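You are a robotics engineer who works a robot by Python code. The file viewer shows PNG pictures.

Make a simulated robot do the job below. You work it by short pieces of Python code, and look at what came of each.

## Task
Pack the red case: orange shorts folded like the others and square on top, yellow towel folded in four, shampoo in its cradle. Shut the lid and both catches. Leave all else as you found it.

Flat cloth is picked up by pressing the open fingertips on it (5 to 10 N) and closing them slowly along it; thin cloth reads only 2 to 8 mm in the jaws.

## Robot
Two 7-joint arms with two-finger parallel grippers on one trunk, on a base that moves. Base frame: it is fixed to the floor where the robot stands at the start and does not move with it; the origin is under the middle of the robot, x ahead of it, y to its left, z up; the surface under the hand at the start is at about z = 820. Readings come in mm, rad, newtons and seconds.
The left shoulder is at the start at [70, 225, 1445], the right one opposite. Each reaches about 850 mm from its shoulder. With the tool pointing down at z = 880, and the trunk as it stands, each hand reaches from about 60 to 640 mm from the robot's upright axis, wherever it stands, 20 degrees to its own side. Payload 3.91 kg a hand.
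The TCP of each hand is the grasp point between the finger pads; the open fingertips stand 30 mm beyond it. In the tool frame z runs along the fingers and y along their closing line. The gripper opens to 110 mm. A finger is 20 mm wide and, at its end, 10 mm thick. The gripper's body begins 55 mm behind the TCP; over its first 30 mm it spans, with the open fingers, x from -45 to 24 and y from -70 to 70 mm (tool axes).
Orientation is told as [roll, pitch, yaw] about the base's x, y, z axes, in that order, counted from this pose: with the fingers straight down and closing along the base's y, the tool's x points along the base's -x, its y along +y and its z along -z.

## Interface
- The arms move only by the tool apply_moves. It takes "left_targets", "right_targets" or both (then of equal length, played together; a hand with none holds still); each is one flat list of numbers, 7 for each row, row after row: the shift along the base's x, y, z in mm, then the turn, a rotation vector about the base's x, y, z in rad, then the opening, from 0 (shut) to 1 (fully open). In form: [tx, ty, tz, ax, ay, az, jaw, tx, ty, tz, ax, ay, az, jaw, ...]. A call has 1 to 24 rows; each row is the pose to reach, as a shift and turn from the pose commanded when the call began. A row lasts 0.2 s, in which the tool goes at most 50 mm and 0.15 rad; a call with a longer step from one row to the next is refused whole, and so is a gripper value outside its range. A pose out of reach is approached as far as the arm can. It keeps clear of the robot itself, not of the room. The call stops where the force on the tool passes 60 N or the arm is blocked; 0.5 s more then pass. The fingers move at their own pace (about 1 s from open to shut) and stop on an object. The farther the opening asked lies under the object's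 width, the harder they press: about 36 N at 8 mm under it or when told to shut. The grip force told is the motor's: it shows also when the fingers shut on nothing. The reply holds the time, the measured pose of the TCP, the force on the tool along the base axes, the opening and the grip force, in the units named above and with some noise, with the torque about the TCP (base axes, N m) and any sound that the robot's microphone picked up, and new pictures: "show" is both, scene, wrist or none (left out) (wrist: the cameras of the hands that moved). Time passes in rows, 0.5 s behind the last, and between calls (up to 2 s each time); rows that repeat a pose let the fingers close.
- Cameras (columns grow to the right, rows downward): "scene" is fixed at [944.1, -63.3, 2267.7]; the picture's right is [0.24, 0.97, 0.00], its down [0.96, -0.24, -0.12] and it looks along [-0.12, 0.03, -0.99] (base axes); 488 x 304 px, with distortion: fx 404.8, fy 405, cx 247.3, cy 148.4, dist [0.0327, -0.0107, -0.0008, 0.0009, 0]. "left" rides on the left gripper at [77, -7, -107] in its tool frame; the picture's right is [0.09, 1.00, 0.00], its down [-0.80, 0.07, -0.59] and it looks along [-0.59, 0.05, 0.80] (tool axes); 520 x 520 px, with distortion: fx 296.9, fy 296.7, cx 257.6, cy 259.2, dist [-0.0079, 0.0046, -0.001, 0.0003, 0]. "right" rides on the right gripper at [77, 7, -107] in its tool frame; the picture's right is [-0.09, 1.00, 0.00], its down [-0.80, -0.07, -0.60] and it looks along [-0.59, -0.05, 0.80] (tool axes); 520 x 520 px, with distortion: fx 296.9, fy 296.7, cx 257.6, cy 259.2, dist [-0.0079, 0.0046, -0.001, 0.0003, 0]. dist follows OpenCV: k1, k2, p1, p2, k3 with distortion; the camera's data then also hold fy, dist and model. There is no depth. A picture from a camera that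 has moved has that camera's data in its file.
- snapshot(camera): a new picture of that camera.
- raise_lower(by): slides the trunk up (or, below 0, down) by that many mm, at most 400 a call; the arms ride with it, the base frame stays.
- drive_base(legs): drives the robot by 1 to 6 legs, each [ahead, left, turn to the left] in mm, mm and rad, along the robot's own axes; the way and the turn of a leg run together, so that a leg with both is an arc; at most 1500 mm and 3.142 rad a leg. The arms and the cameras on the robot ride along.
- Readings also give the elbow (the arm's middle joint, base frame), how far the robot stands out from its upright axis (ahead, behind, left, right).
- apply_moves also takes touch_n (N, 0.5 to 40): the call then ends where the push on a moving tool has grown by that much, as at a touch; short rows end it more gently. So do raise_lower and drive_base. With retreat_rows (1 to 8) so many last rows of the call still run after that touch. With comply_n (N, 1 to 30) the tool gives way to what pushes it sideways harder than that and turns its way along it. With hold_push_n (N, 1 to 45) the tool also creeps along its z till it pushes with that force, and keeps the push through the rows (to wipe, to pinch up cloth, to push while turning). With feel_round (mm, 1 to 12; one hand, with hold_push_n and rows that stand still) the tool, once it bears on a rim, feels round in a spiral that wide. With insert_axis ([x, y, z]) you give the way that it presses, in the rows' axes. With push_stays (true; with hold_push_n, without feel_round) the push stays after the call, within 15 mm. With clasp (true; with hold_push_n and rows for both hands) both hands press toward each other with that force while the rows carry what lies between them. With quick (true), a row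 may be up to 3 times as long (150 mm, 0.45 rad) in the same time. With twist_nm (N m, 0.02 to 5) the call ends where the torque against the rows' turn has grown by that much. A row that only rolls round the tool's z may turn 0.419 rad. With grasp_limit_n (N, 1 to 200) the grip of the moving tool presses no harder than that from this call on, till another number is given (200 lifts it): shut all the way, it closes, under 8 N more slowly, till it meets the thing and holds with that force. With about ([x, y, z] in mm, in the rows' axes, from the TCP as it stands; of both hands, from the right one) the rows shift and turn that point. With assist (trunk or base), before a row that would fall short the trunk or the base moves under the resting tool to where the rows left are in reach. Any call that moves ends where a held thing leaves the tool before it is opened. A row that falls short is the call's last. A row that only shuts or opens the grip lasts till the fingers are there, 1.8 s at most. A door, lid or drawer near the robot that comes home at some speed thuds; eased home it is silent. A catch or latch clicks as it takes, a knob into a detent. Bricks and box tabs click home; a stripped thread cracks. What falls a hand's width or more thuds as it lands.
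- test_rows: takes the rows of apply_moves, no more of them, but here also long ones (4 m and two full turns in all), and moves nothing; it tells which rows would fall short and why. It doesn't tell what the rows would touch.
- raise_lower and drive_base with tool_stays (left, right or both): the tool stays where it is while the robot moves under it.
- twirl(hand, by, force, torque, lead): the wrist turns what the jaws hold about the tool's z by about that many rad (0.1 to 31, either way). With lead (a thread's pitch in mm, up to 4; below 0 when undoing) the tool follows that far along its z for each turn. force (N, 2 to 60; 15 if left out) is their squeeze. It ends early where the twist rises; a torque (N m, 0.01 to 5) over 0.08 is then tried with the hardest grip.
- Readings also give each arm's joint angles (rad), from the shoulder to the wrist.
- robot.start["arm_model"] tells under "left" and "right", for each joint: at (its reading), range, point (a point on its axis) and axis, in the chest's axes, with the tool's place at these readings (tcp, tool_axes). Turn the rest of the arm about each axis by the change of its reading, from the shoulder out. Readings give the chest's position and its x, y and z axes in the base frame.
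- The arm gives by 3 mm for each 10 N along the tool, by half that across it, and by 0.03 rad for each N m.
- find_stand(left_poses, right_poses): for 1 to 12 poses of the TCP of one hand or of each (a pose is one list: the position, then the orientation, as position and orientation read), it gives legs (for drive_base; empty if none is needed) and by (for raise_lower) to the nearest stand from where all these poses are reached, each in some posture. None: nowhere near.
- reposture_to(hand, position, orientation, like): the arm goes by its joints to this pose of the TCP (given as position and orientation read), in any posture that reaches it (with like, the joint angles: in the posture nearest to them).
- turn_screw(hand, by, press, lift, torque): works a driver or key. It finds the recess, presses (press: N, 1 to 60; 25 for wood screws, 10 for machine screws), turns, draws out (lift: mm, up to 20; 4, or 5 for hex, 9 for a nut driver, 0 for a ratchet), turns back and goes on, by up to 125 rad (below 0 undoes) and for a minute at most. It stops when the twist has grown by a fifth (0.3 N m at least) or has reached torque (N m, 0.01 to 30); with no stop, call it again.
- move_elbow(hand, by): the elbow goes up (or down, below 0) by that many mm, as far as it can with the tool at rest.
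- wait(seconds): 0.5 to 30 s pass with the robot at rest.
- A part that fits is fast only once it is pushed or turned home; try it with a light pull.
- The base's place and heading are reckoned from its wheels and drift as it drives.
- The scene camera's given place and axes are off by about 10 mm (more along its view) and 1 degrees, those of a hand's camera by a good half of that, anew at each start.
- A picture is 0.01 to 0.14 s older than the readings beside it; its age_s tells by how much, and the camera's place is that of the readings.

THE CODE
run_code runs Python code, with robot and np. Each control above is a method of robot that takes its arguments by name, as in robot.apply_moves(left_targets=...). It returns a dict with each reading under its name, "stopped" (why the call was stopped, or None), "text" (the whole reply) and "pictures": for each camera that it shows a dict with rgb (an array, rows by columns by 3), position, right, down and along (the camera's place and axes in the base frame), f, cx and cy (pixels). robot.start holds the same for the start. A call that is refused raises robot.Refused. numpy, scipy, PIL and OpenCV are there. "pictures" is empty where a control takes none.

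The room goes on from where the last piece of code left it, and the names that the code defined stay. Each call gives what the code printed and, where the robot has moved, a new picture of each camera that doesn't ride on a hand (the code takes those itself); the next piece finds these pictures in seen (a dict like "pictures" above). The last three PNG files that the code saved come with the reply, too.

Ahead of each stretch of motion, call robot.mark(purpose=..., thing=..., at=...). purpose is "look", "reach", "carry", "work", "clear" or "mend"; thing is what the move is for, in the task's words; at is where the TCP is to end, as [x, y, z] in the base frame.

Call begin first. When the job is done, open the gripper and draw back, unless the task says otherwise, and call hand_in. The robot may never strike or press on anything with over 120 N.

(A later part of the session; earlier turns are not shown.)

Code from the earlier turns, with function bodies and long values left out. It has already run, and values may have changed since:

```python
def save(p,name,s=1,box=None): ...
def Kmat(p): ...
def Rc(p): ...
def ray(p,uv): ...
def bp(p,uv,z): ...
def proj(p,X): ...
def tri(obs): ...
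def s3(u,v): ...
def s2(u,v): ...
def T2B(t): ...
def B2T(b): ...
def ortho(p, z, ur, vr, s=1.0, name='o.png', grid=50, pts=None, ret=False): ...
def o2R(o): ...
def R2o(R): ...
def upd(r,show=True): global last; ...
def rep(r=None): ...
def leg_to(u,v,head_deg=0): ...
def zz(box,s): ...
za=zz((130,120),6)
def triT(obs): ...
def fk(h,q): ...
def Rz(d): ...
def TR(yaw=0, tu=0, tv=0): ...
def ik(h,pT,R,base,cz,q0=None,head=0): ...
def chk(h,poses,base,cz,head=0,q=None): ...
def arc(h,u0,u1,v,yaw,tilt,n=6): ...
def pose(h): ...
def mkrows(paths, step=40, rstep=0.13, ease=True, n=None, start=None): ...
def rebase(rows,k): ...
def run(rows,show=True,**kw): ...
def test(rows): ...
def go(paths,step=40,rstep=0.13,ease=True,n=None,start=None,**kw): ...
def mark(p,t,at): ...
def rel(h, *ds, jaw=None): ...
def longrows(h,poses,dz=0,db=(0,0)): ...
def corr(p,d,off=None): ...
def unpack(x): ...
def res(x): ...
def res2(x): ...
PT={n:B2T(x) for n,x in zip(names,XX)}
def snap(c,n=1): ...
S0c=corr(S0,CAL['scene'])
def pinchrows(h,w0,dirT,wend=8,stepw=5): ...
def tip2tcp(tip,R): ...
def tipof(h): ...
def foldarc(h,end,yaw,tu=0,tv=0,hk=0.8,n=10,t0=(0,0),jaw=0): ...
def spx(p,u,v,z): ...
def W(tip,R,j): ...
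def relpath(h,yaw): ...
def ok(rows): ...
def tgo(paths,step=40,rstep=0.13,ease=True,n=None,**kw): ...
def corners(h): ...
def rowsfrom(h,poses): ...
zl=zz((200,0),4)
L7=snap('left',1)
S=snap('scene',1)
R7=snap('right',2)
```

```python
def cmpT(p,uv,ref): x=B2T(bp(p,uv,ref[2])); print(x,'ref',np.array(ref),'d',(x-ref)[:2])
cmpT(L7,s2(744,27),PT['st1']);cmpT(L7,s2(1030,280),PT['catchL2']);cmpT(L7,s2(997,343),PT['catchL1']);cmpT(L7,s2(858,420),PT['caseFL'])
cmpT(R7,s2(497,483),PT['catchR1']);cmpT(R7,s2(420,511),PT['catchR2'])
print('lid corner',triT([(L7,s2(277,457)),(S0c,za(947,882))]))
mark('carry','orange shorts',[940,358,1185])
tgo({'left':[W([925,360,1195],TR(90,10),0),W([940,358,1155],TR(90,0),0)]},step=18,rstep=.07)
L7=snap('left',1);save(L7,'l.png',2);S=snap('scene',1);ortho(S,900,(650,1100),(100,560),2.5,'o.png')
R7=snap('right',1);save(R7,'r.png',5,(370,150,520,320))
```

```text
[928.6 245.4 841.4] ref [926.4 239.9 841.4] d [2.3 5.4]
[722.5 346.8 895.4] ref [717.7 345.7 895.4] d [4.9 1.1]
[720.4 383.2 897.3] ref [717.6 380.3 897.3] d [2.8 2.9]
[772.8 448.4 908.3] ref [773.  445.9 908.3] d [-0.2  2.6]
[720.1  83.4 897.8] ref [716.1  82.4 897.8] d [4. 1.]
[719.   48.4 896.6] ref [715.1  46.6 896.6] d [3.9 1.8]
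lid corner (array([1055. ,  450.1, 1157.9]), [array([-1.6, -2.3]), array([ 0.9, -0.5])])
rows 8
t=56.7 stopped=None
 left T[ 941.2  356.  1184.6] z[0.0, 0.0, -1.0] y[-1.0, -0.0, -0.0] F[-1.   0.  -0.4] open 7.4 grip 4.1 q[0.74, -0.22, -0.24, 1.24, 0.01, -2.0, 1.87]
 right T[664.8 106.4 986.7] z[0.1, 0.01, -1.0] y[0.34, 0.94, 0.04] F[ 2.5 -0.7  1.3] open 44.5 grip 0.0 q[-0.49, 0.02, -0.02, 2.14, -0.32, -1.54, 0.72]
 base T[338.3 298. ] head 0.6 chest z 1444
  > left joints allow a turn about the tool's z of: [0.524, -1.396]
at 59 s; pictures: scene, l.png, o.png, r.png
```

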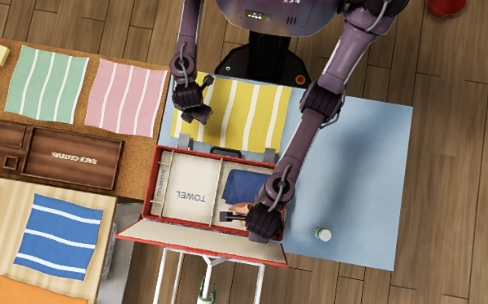

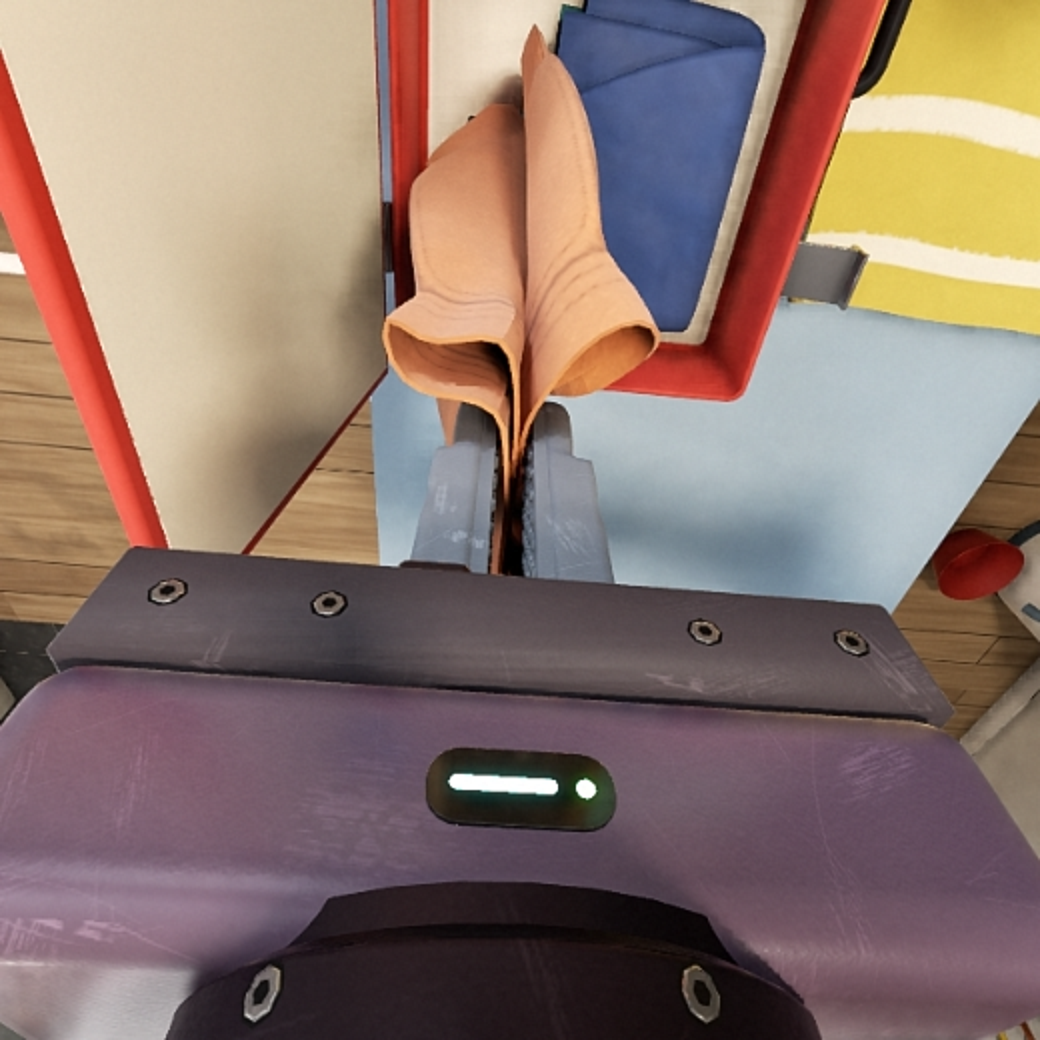

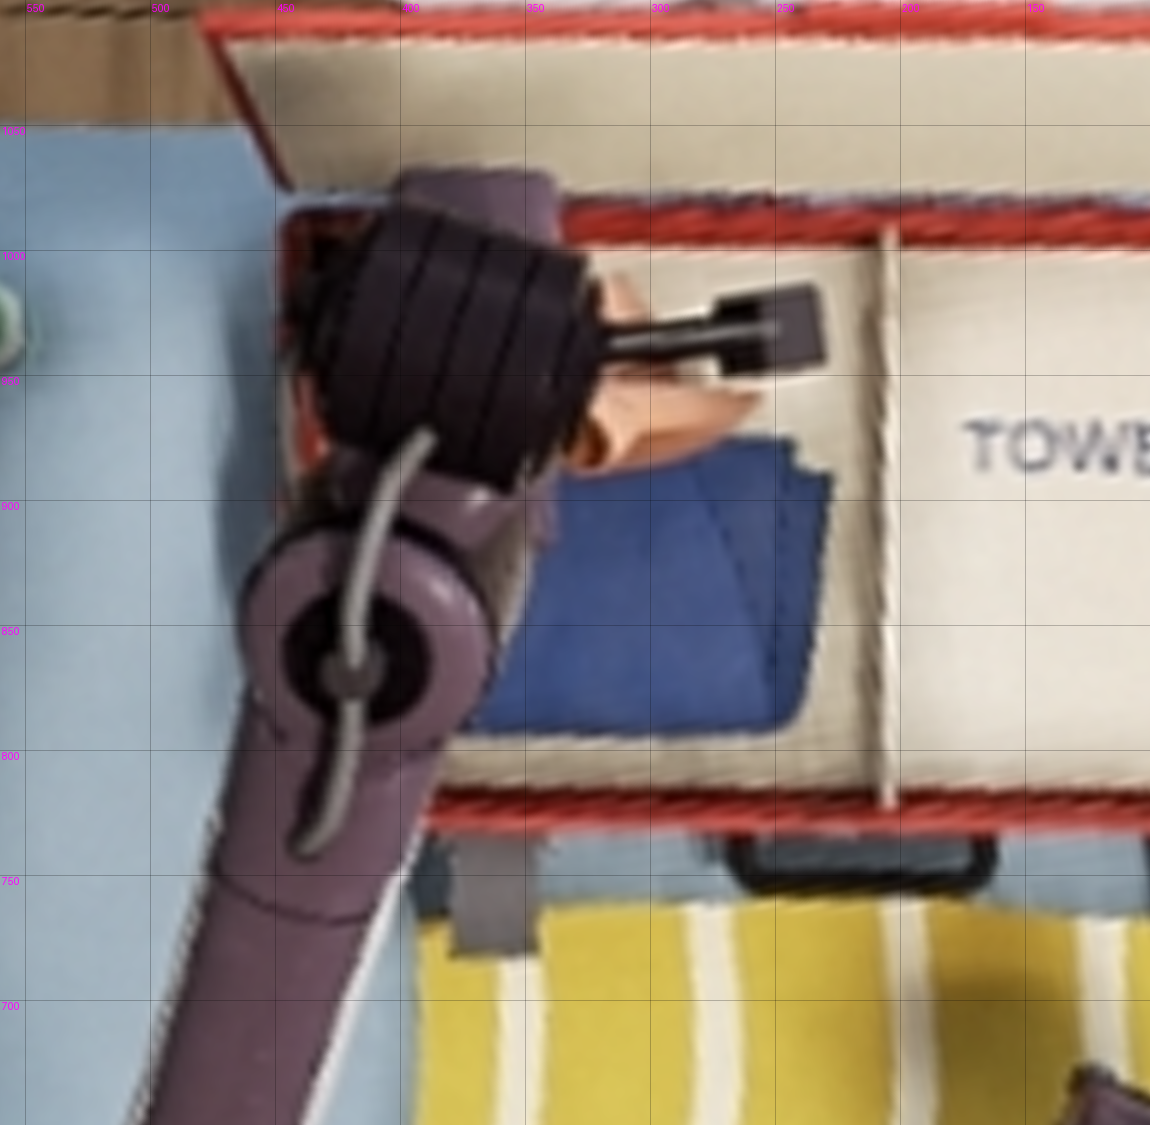

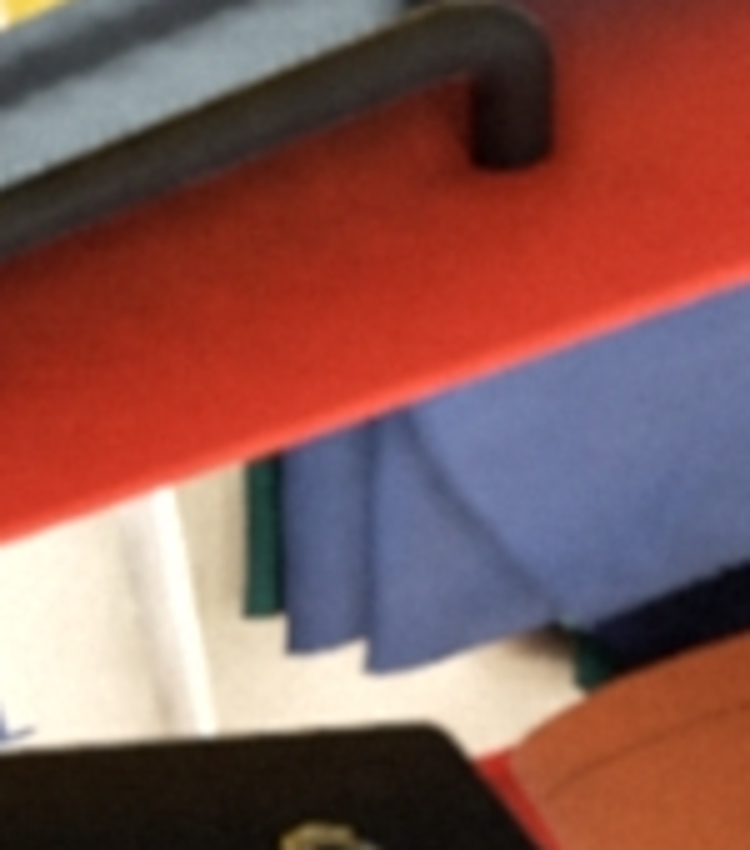

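```python
DR=np.array([3.2,2.4,0])   # drift of the reckoned frame against the scene camera's
def snapS(n=1):
    p=snap('scene',n);p['position']=p['position']+T2B(DR);return p
L7=snap('left',1);S=snapS(1);R7=snap('right',1)
save(L7,'l.png',5,(180,0,340,200));ortho(S,900,(850,1020),(200,460),5,'o.png');save(R7,'r.png',2)
zr=zz((370,150),5)
print(triT([(L7,s2(535,23)),(R7,zr(512,757))]),tipof('left'))
```

```text
(array([941.3, 260.7, 871.2]), [array([1.2, 6.4]), array([-4.8,  2.6])]) [ 941.3  356.1 1154.6]
at 59 s; pictures: l.png, o.png, r.png
```

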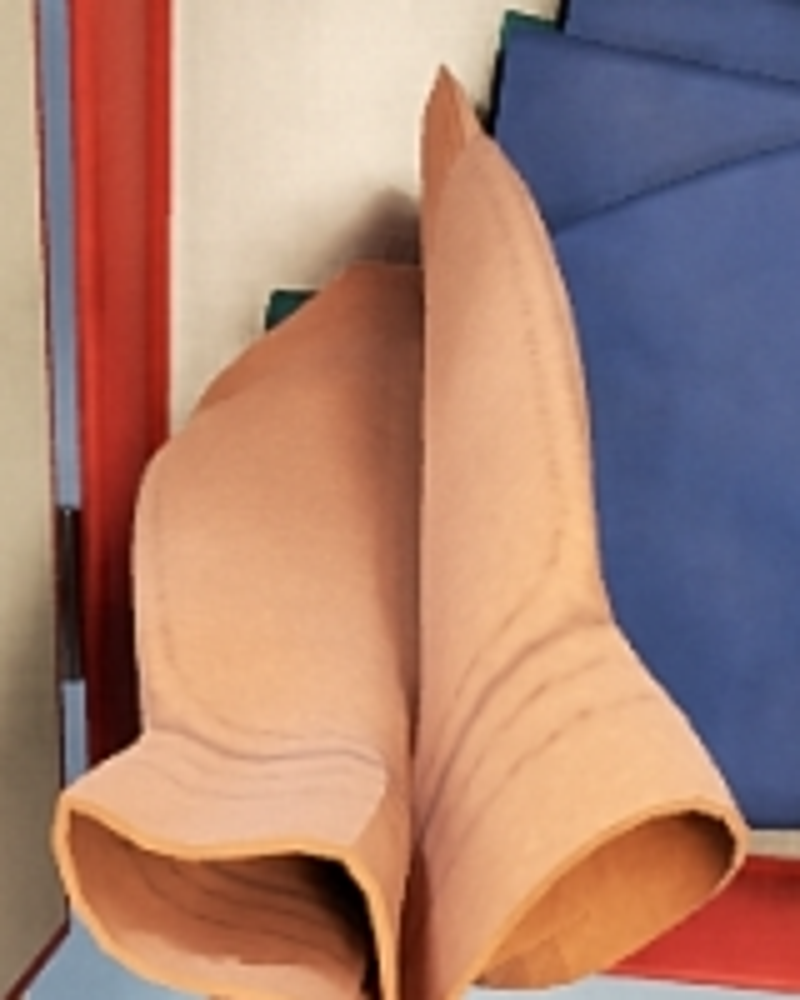

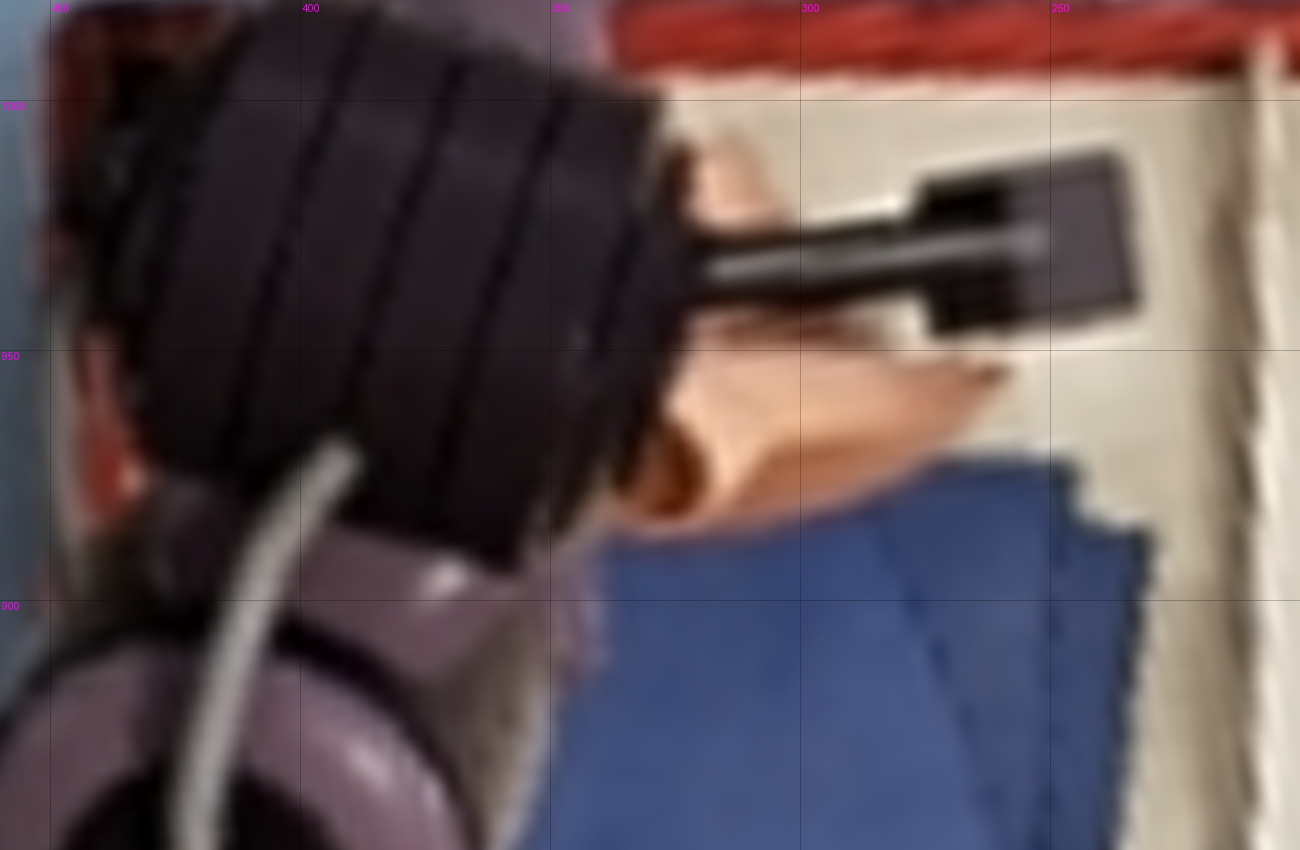

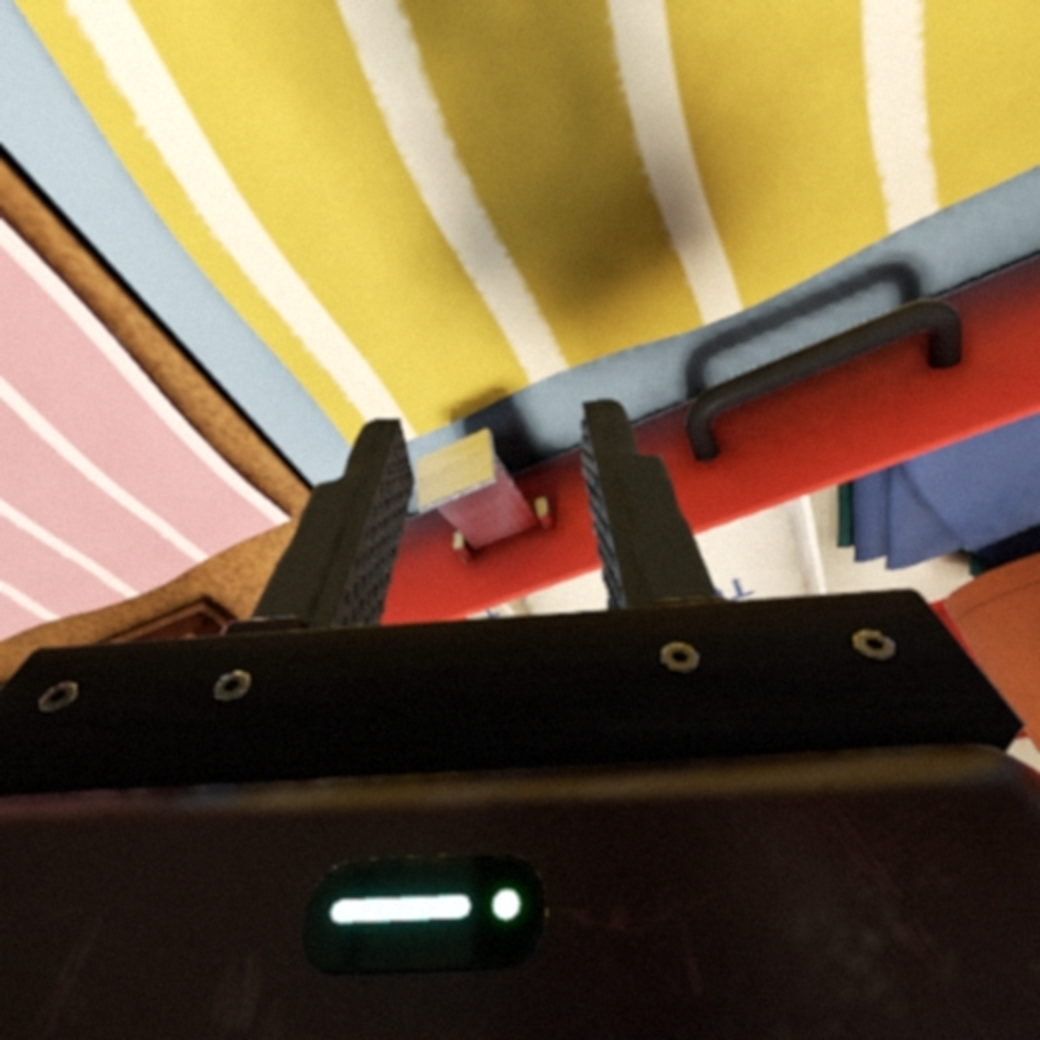

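```python
mark('carry','orange shorts',[792,360,1032])
tgo({'left':[W([938,336,1140],TR(90,0,-4),0),W([925,336,1113],TR(90,2,-4),0),W([895,342,1085],TR(90,4,-3),0),W([850,351,1046],TR(90,7,-1),0),W([797,360,1003],TR(90,10),0)]},step=17,rstep=.07)
L7=snap('left',1);save(L7,'l.png',2);S=snapS(1);ortho(S,860,(730,1030),(180,480),4,'o.png')
R7=snap('right',1);save(R7,'r.png',5,(370,150,520,320))
```

```text
rows 15
t=62.3 stopped=None
 left T[ 791.2  360.6 1032.7] z[0.17, -0.0, -0.99] y[-0.99, -0.0, -0.17] F[-0.3  1.8  0.3] open 7.4 grip 4.2 q[0.1, 0.07, -0.56, 1.78, 0.23, -1.68, 1.9]
 right T[664.7 106.8 986.8] z[0.1, 0.01, -1.0] y[0.34, 0.94, 0.04] F[ 2.1 -0.8  1.6] open 44.5 grip 0.1 q[-0.49, 0.02, -0.02, 2.13, -0.32, -1.54, 0.72]
 base T[338.3 298. ] head 0.6 chest z 1445
  > left joints allow a turn about the tool's z of: [2.094, -1.92]
at 63 s; pictures: scene, l.png, o.png, r.png
```

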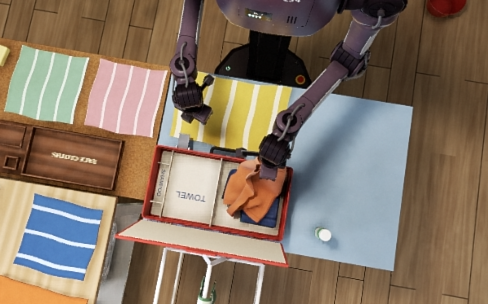

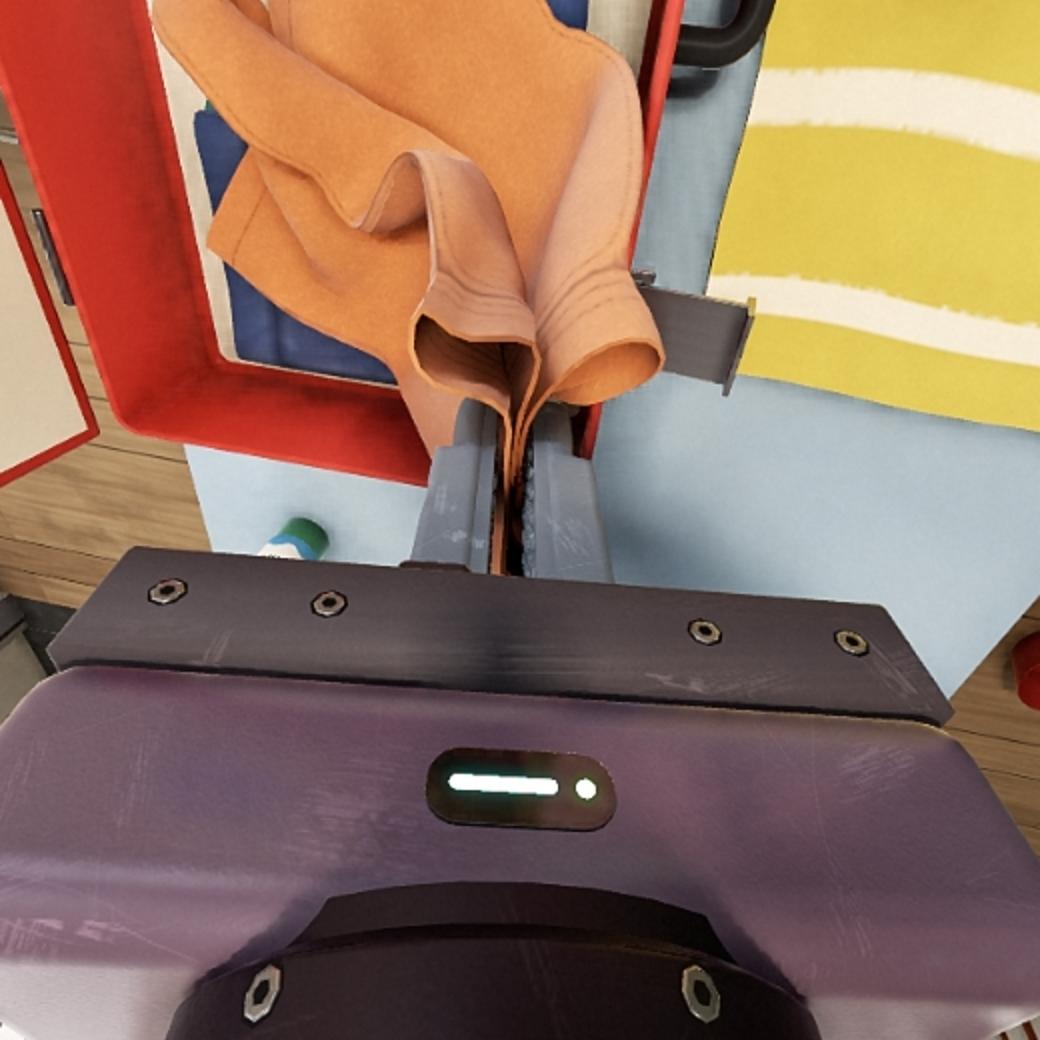

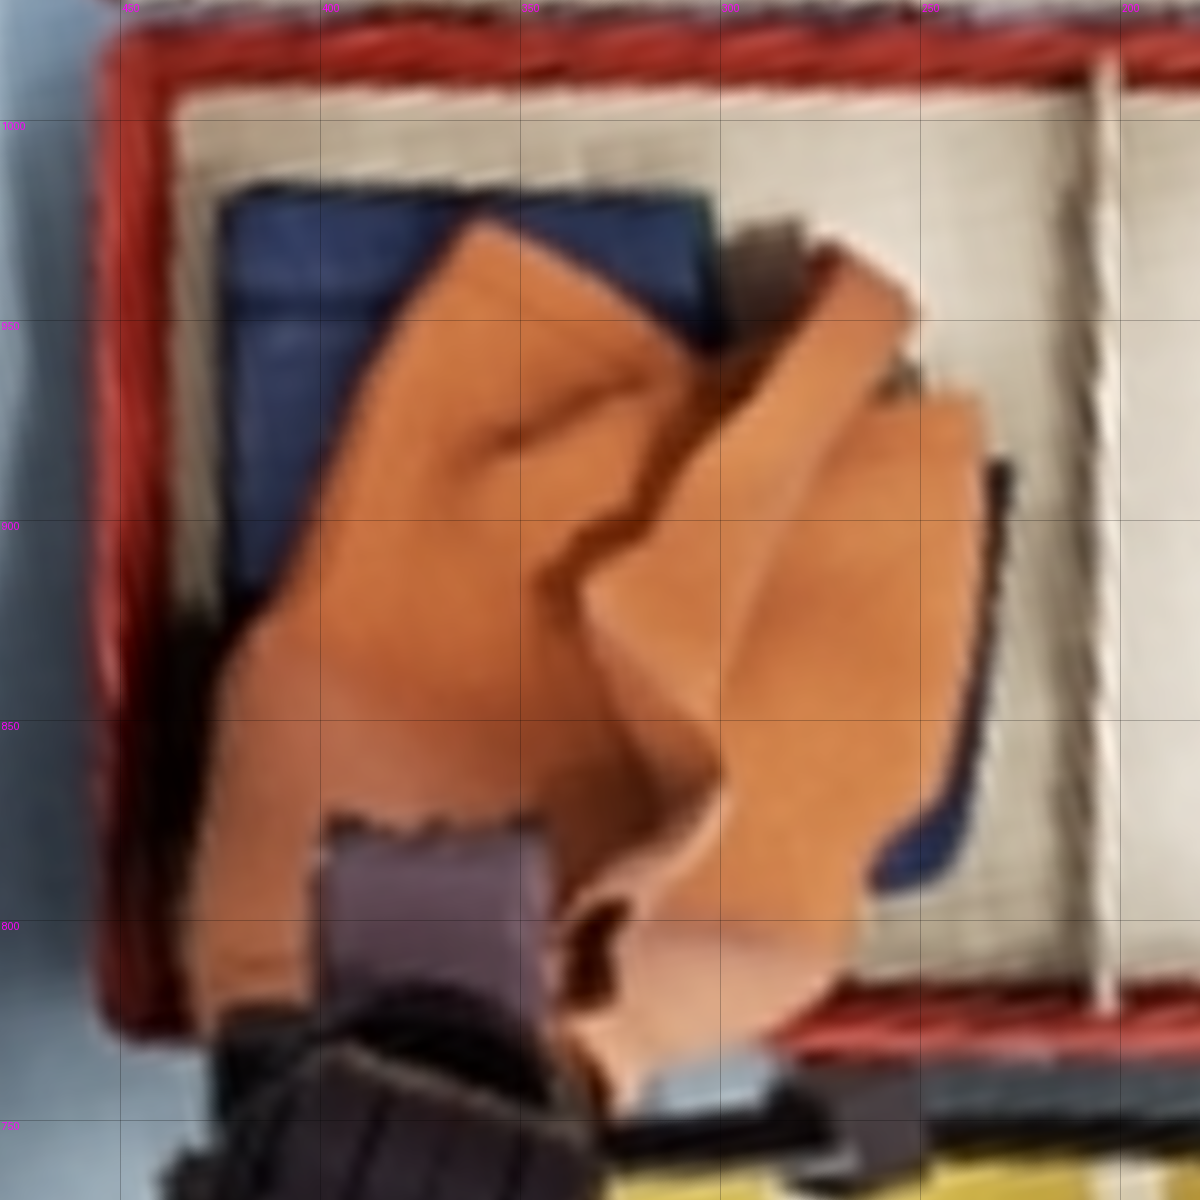

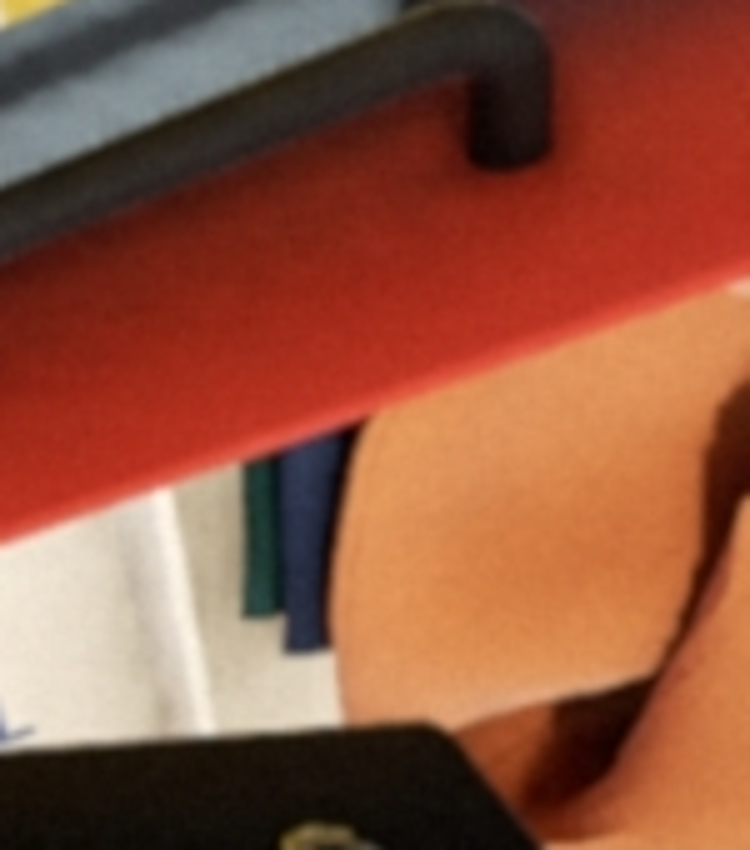

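```python
mark('mend','orange shorts',[722,368,980])
tgo({'left':[W([768,366,978],TR(90,24),0),W([740,368,957],TR(90,38),0)]},step=14,rstep=.08)
L7=snap('left',1);save(L7,'l.png',2);S=snapS(2);ortho(S,860,(730,1030),(180,480),4,'o.png')
R7=snap('right',1);save(R7,'r.png',5,(370,150,520,320))
```

```text
rows 8
t=65.2 stopped=None
 left T[721.3 367.9 981. ] z[0.61, 0.0, -0.79] y[-0.79, 0.01, -0.61] F[-0.1  1.2  1.1] open 7.4 grip 3.8 q[0.27, 0.6, -1.43, 1.92, 0.82, -1.15, 2.22]
 right T[664.6 107.2 986.9] z[0.1, 0.01, -1.0] y[0.34, 0.94, 0.04] F[ 2.2 -0.8  1.4] open 44.5 grip 0.1 q[-0.48, 0.02, -0.02, 2.13, -0.32, -1.54, 0.72]
 base T[338.3 298. ] head 0.6 chest z 1444
  > left joints allow a turn about the tool's z of: [6.283, -1.745]
at 65 s; pictures: scene, l.png, o.png, r.png
```

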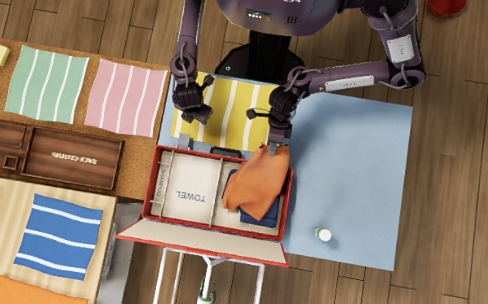

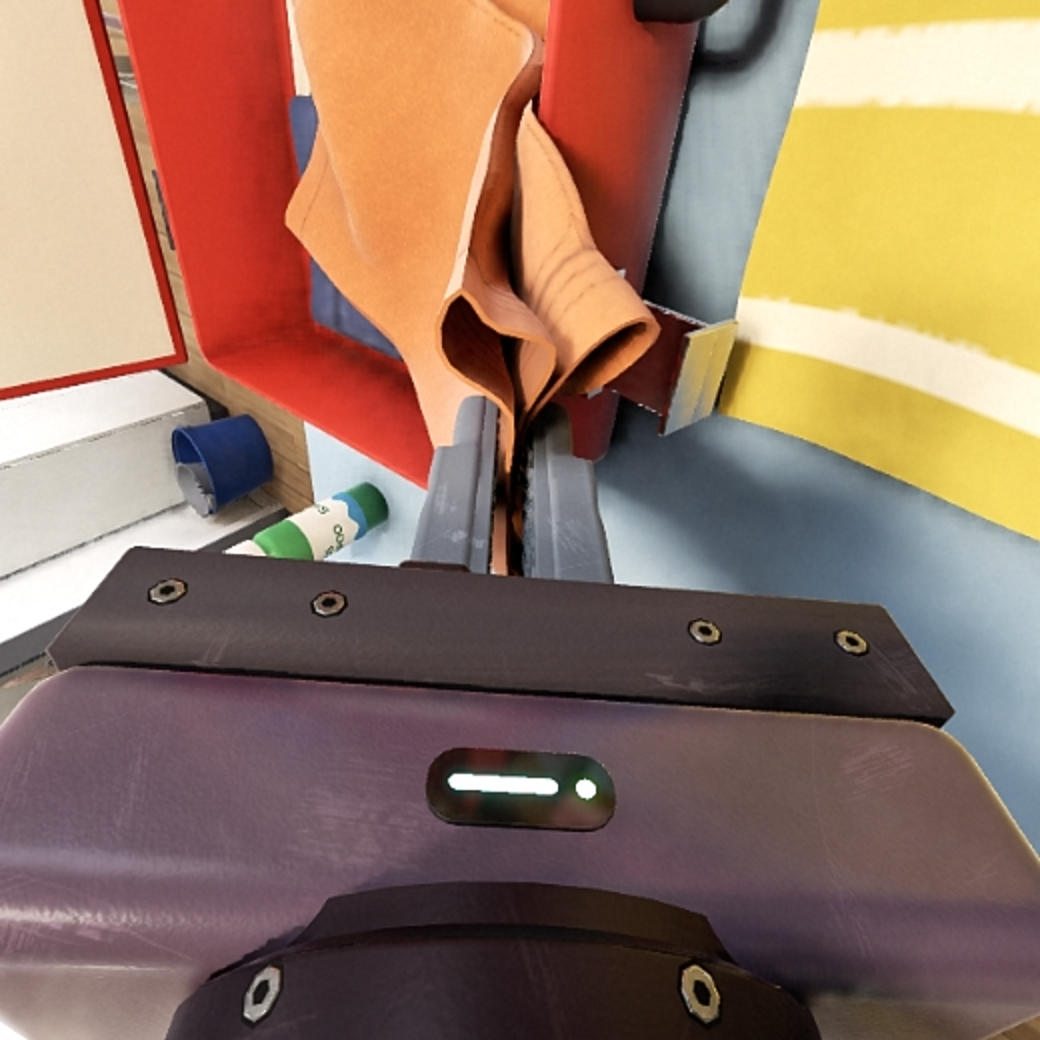

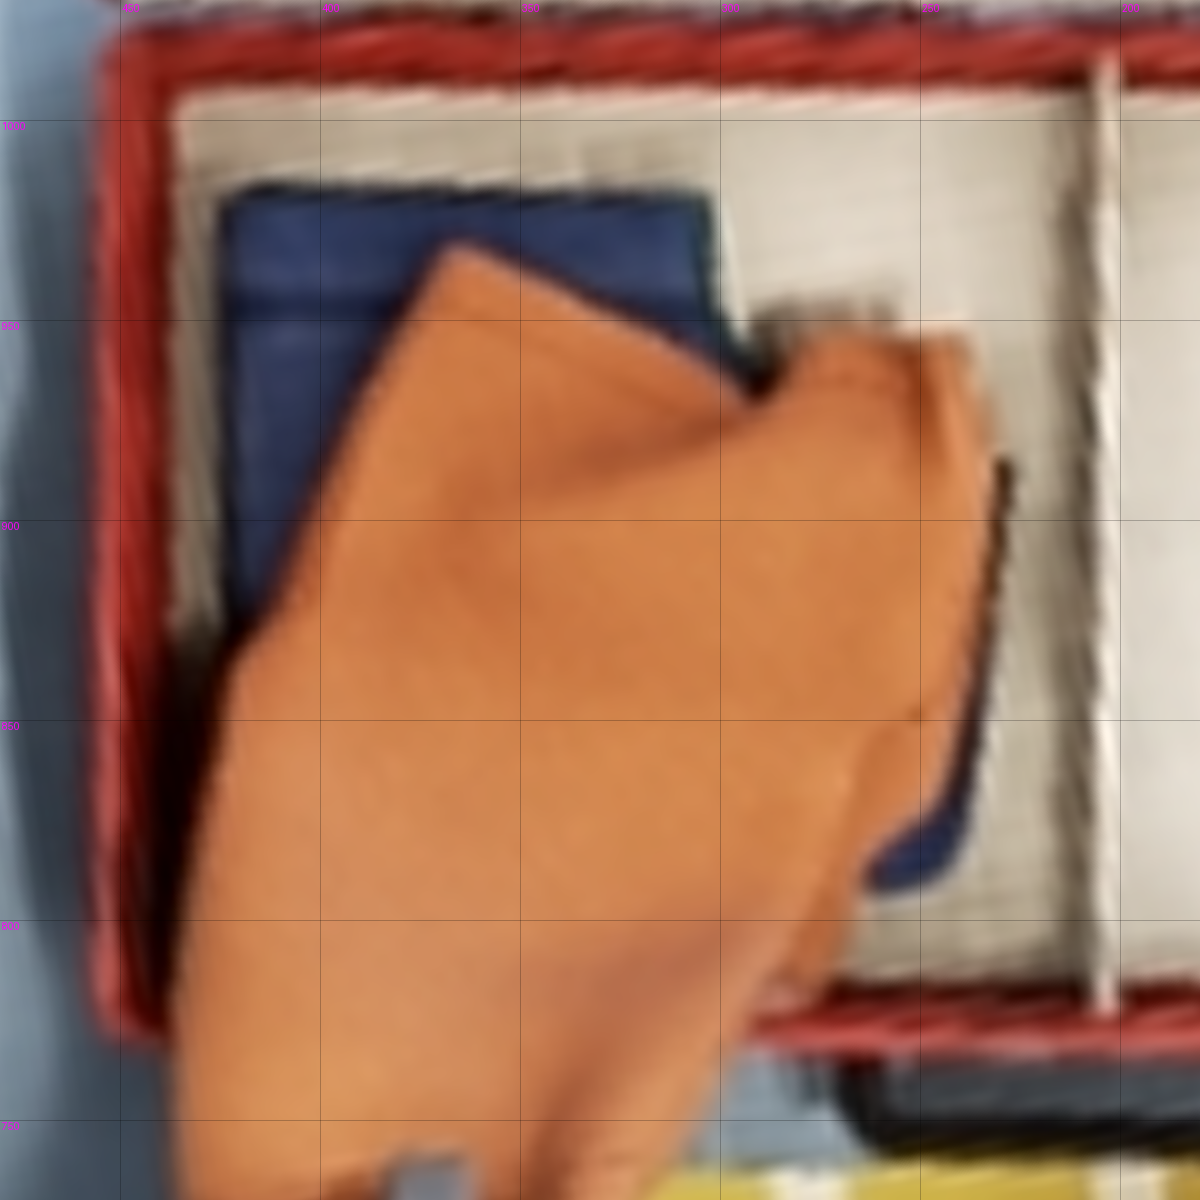

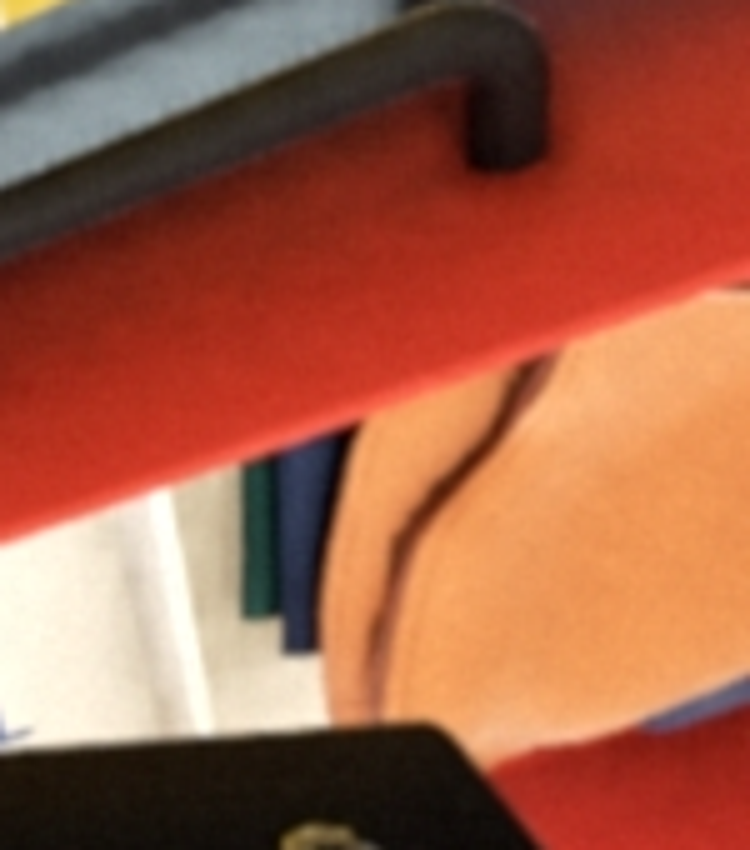

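```python
mark('mend','orange shorts',[675,372,972])
tgo({'left':[W([696,372,951],TR(98,42),0)]},step=11,rstep=.08)
L7=snap('left',1);save(L7,'l.png',2);S=snapS(2);ortho(S,860,(680,1030),(180,480),3.5,'o.png')
R7=snap('right',1);save(R7,'r.png',5,(370,150,520,320))
```

```text
rows 6
t=66.9 stopped=None
 left T[675.9 371.5 972.9] z[0.67, 0.0, -0.74] y[-0.73, -0.14, -0.66] F[-0.8  1.1  1.8] open 7.4 grip 4.7 q[0.26, 0.58, -1.63, 1.92, 1.22, -1.02, 2.17]
 right T[664.6 107.2 986.9] z[0.1, 0.0, -1.0] y[0.35, 0.94, 0.04] F[ 2.1 -0.8  1.4] open 44.5 grip 0.0 q[-0.48, 0.02, -0.02, 2.13, -0.32, -1.54, 0.72]
 base T[338.3 298. ] head 0.6 chest z 1444
  > left joints allow a turn about the tool's z of: [6.283, -1.571]
at 67 s; pictures: scene, l.png, o.png, r.png
```

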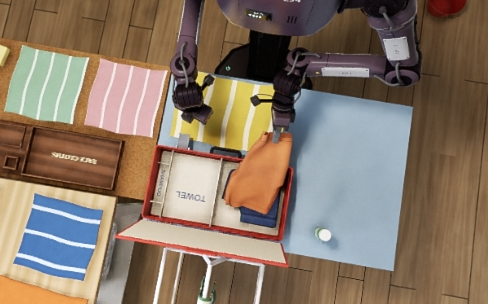

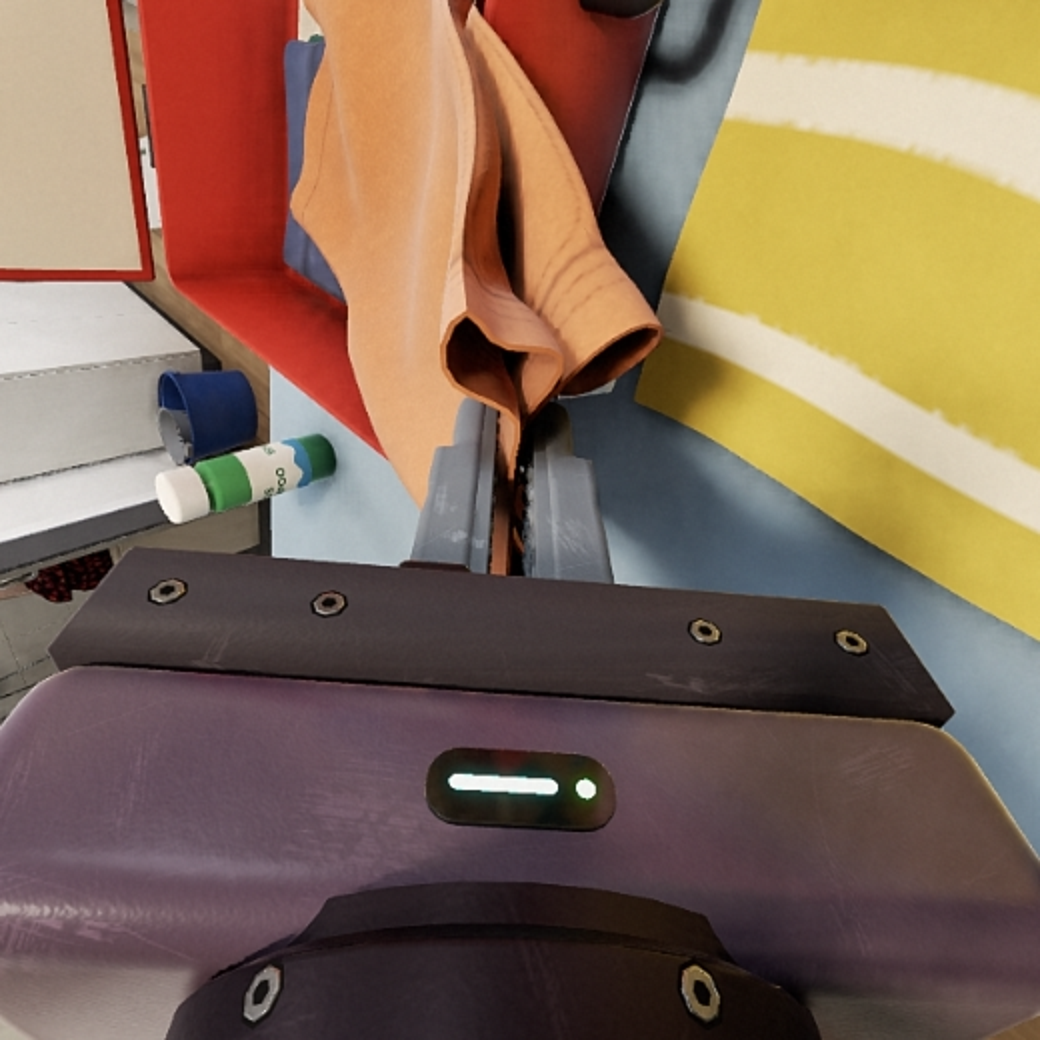

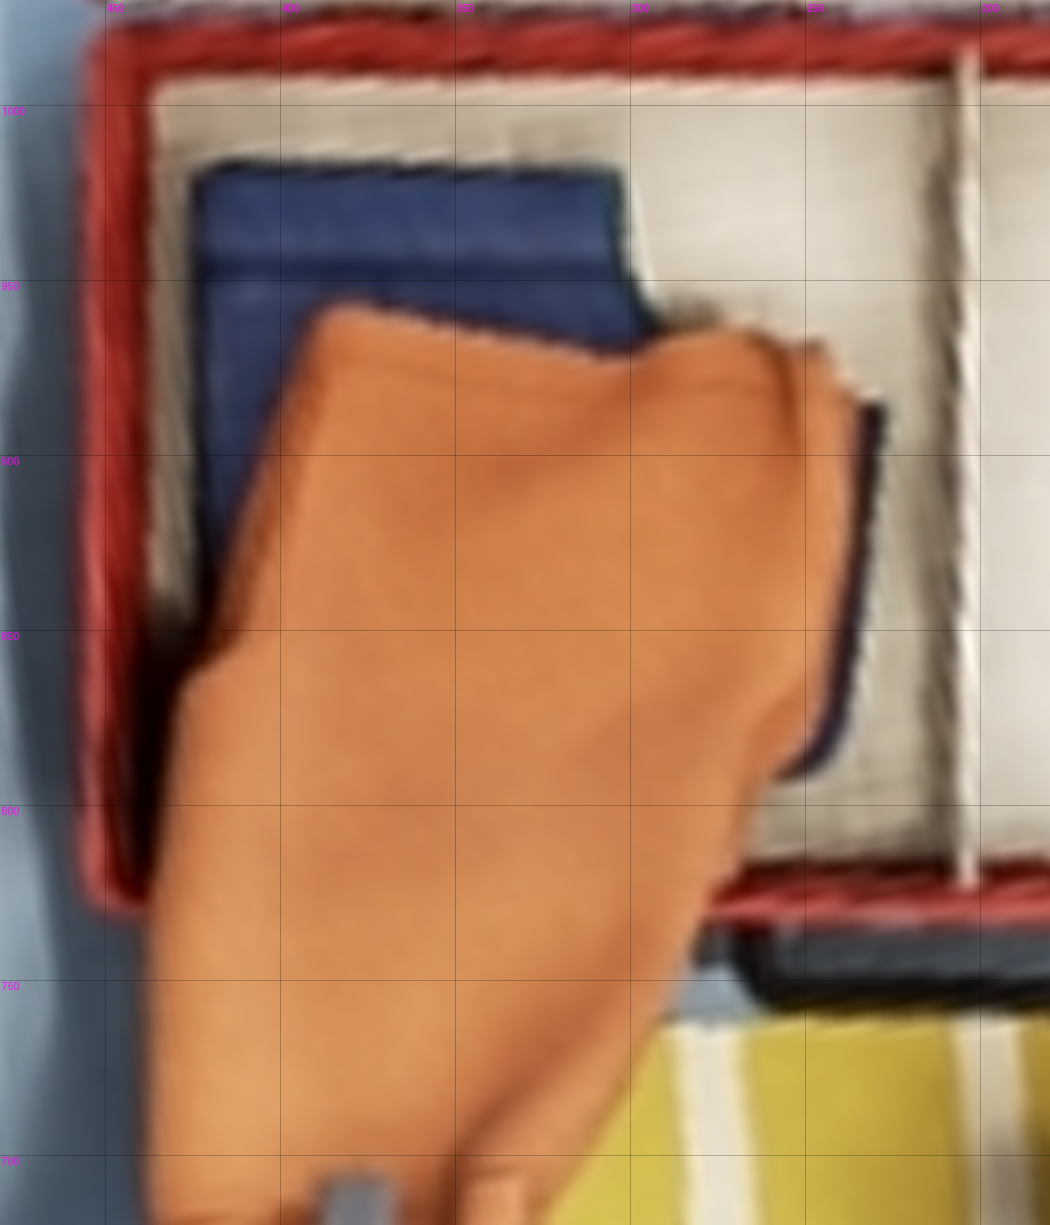

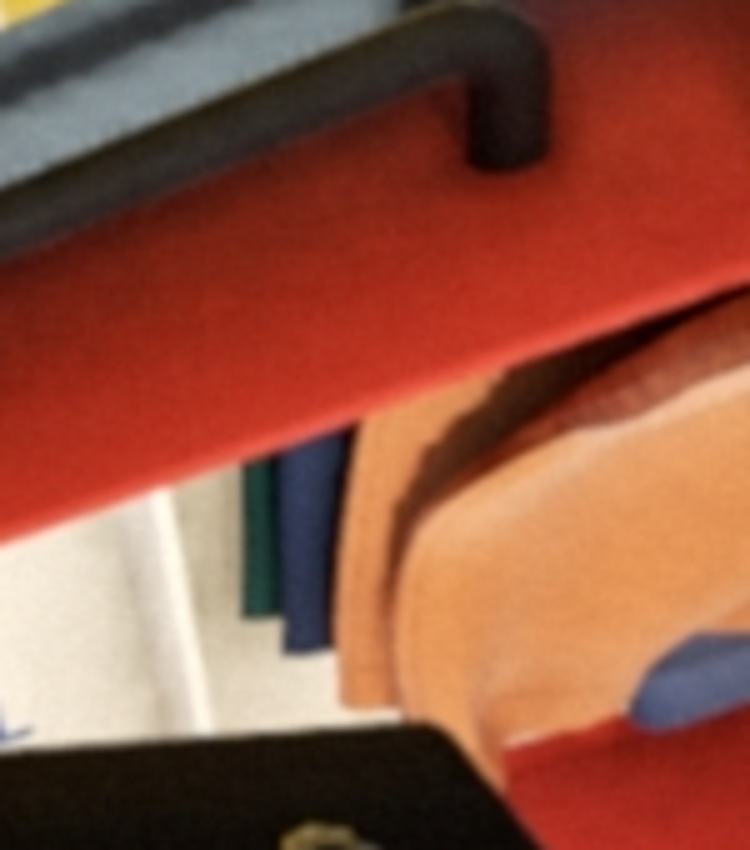

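```python
mark('work','orange shorts',[806,362,1025])
tgo({'left':[W([685,373,956],TR(98,42),0),W([720,370,983],TR(95,27),0),W([765,366,995],TR(92,10),0),W([803,362,994],TR(90,-5),0)]},step=15,rstep=.08)
L7=snap('left',1);save(L7,'l.png',2);S=snapS(2);ortho(S,860,(680,1030),(180,480),3.5,'o.png')
R7=snap('right',1);save(R7,'r.png',5,(370,100,520,320))
```

```text
rows 13
t=70.7 stopped=None
 left T[ 806.5  362.4 1024.2] z[-0.08, 0.0, -1.0] y[-1.0, -0.0, 0.08] F[-0.9  2.   0.2] open 7.4 grip 4.0 q[0.24, -0.05, -0.48, 1.54, 0.36, -1.87, 1.69]
 right T[664.8 106.6 986.8] z[0.1, 0.01, -1.0] y[0.34, 0.94, 0.04] F[ 2.1 -1.3  1.2] open 44.5 grip 0.0 q[-0.49, 0.02, -0.02, 2.13, -0.32, -1.54, 0.72]
 base T[338.3 298. ] head 0.6 chest z 1444
  > left joints allow a turn about the tool's z of: [1.222, -1.92]
at 71 s; pictures: scene, l.png, o.png, r.png
```

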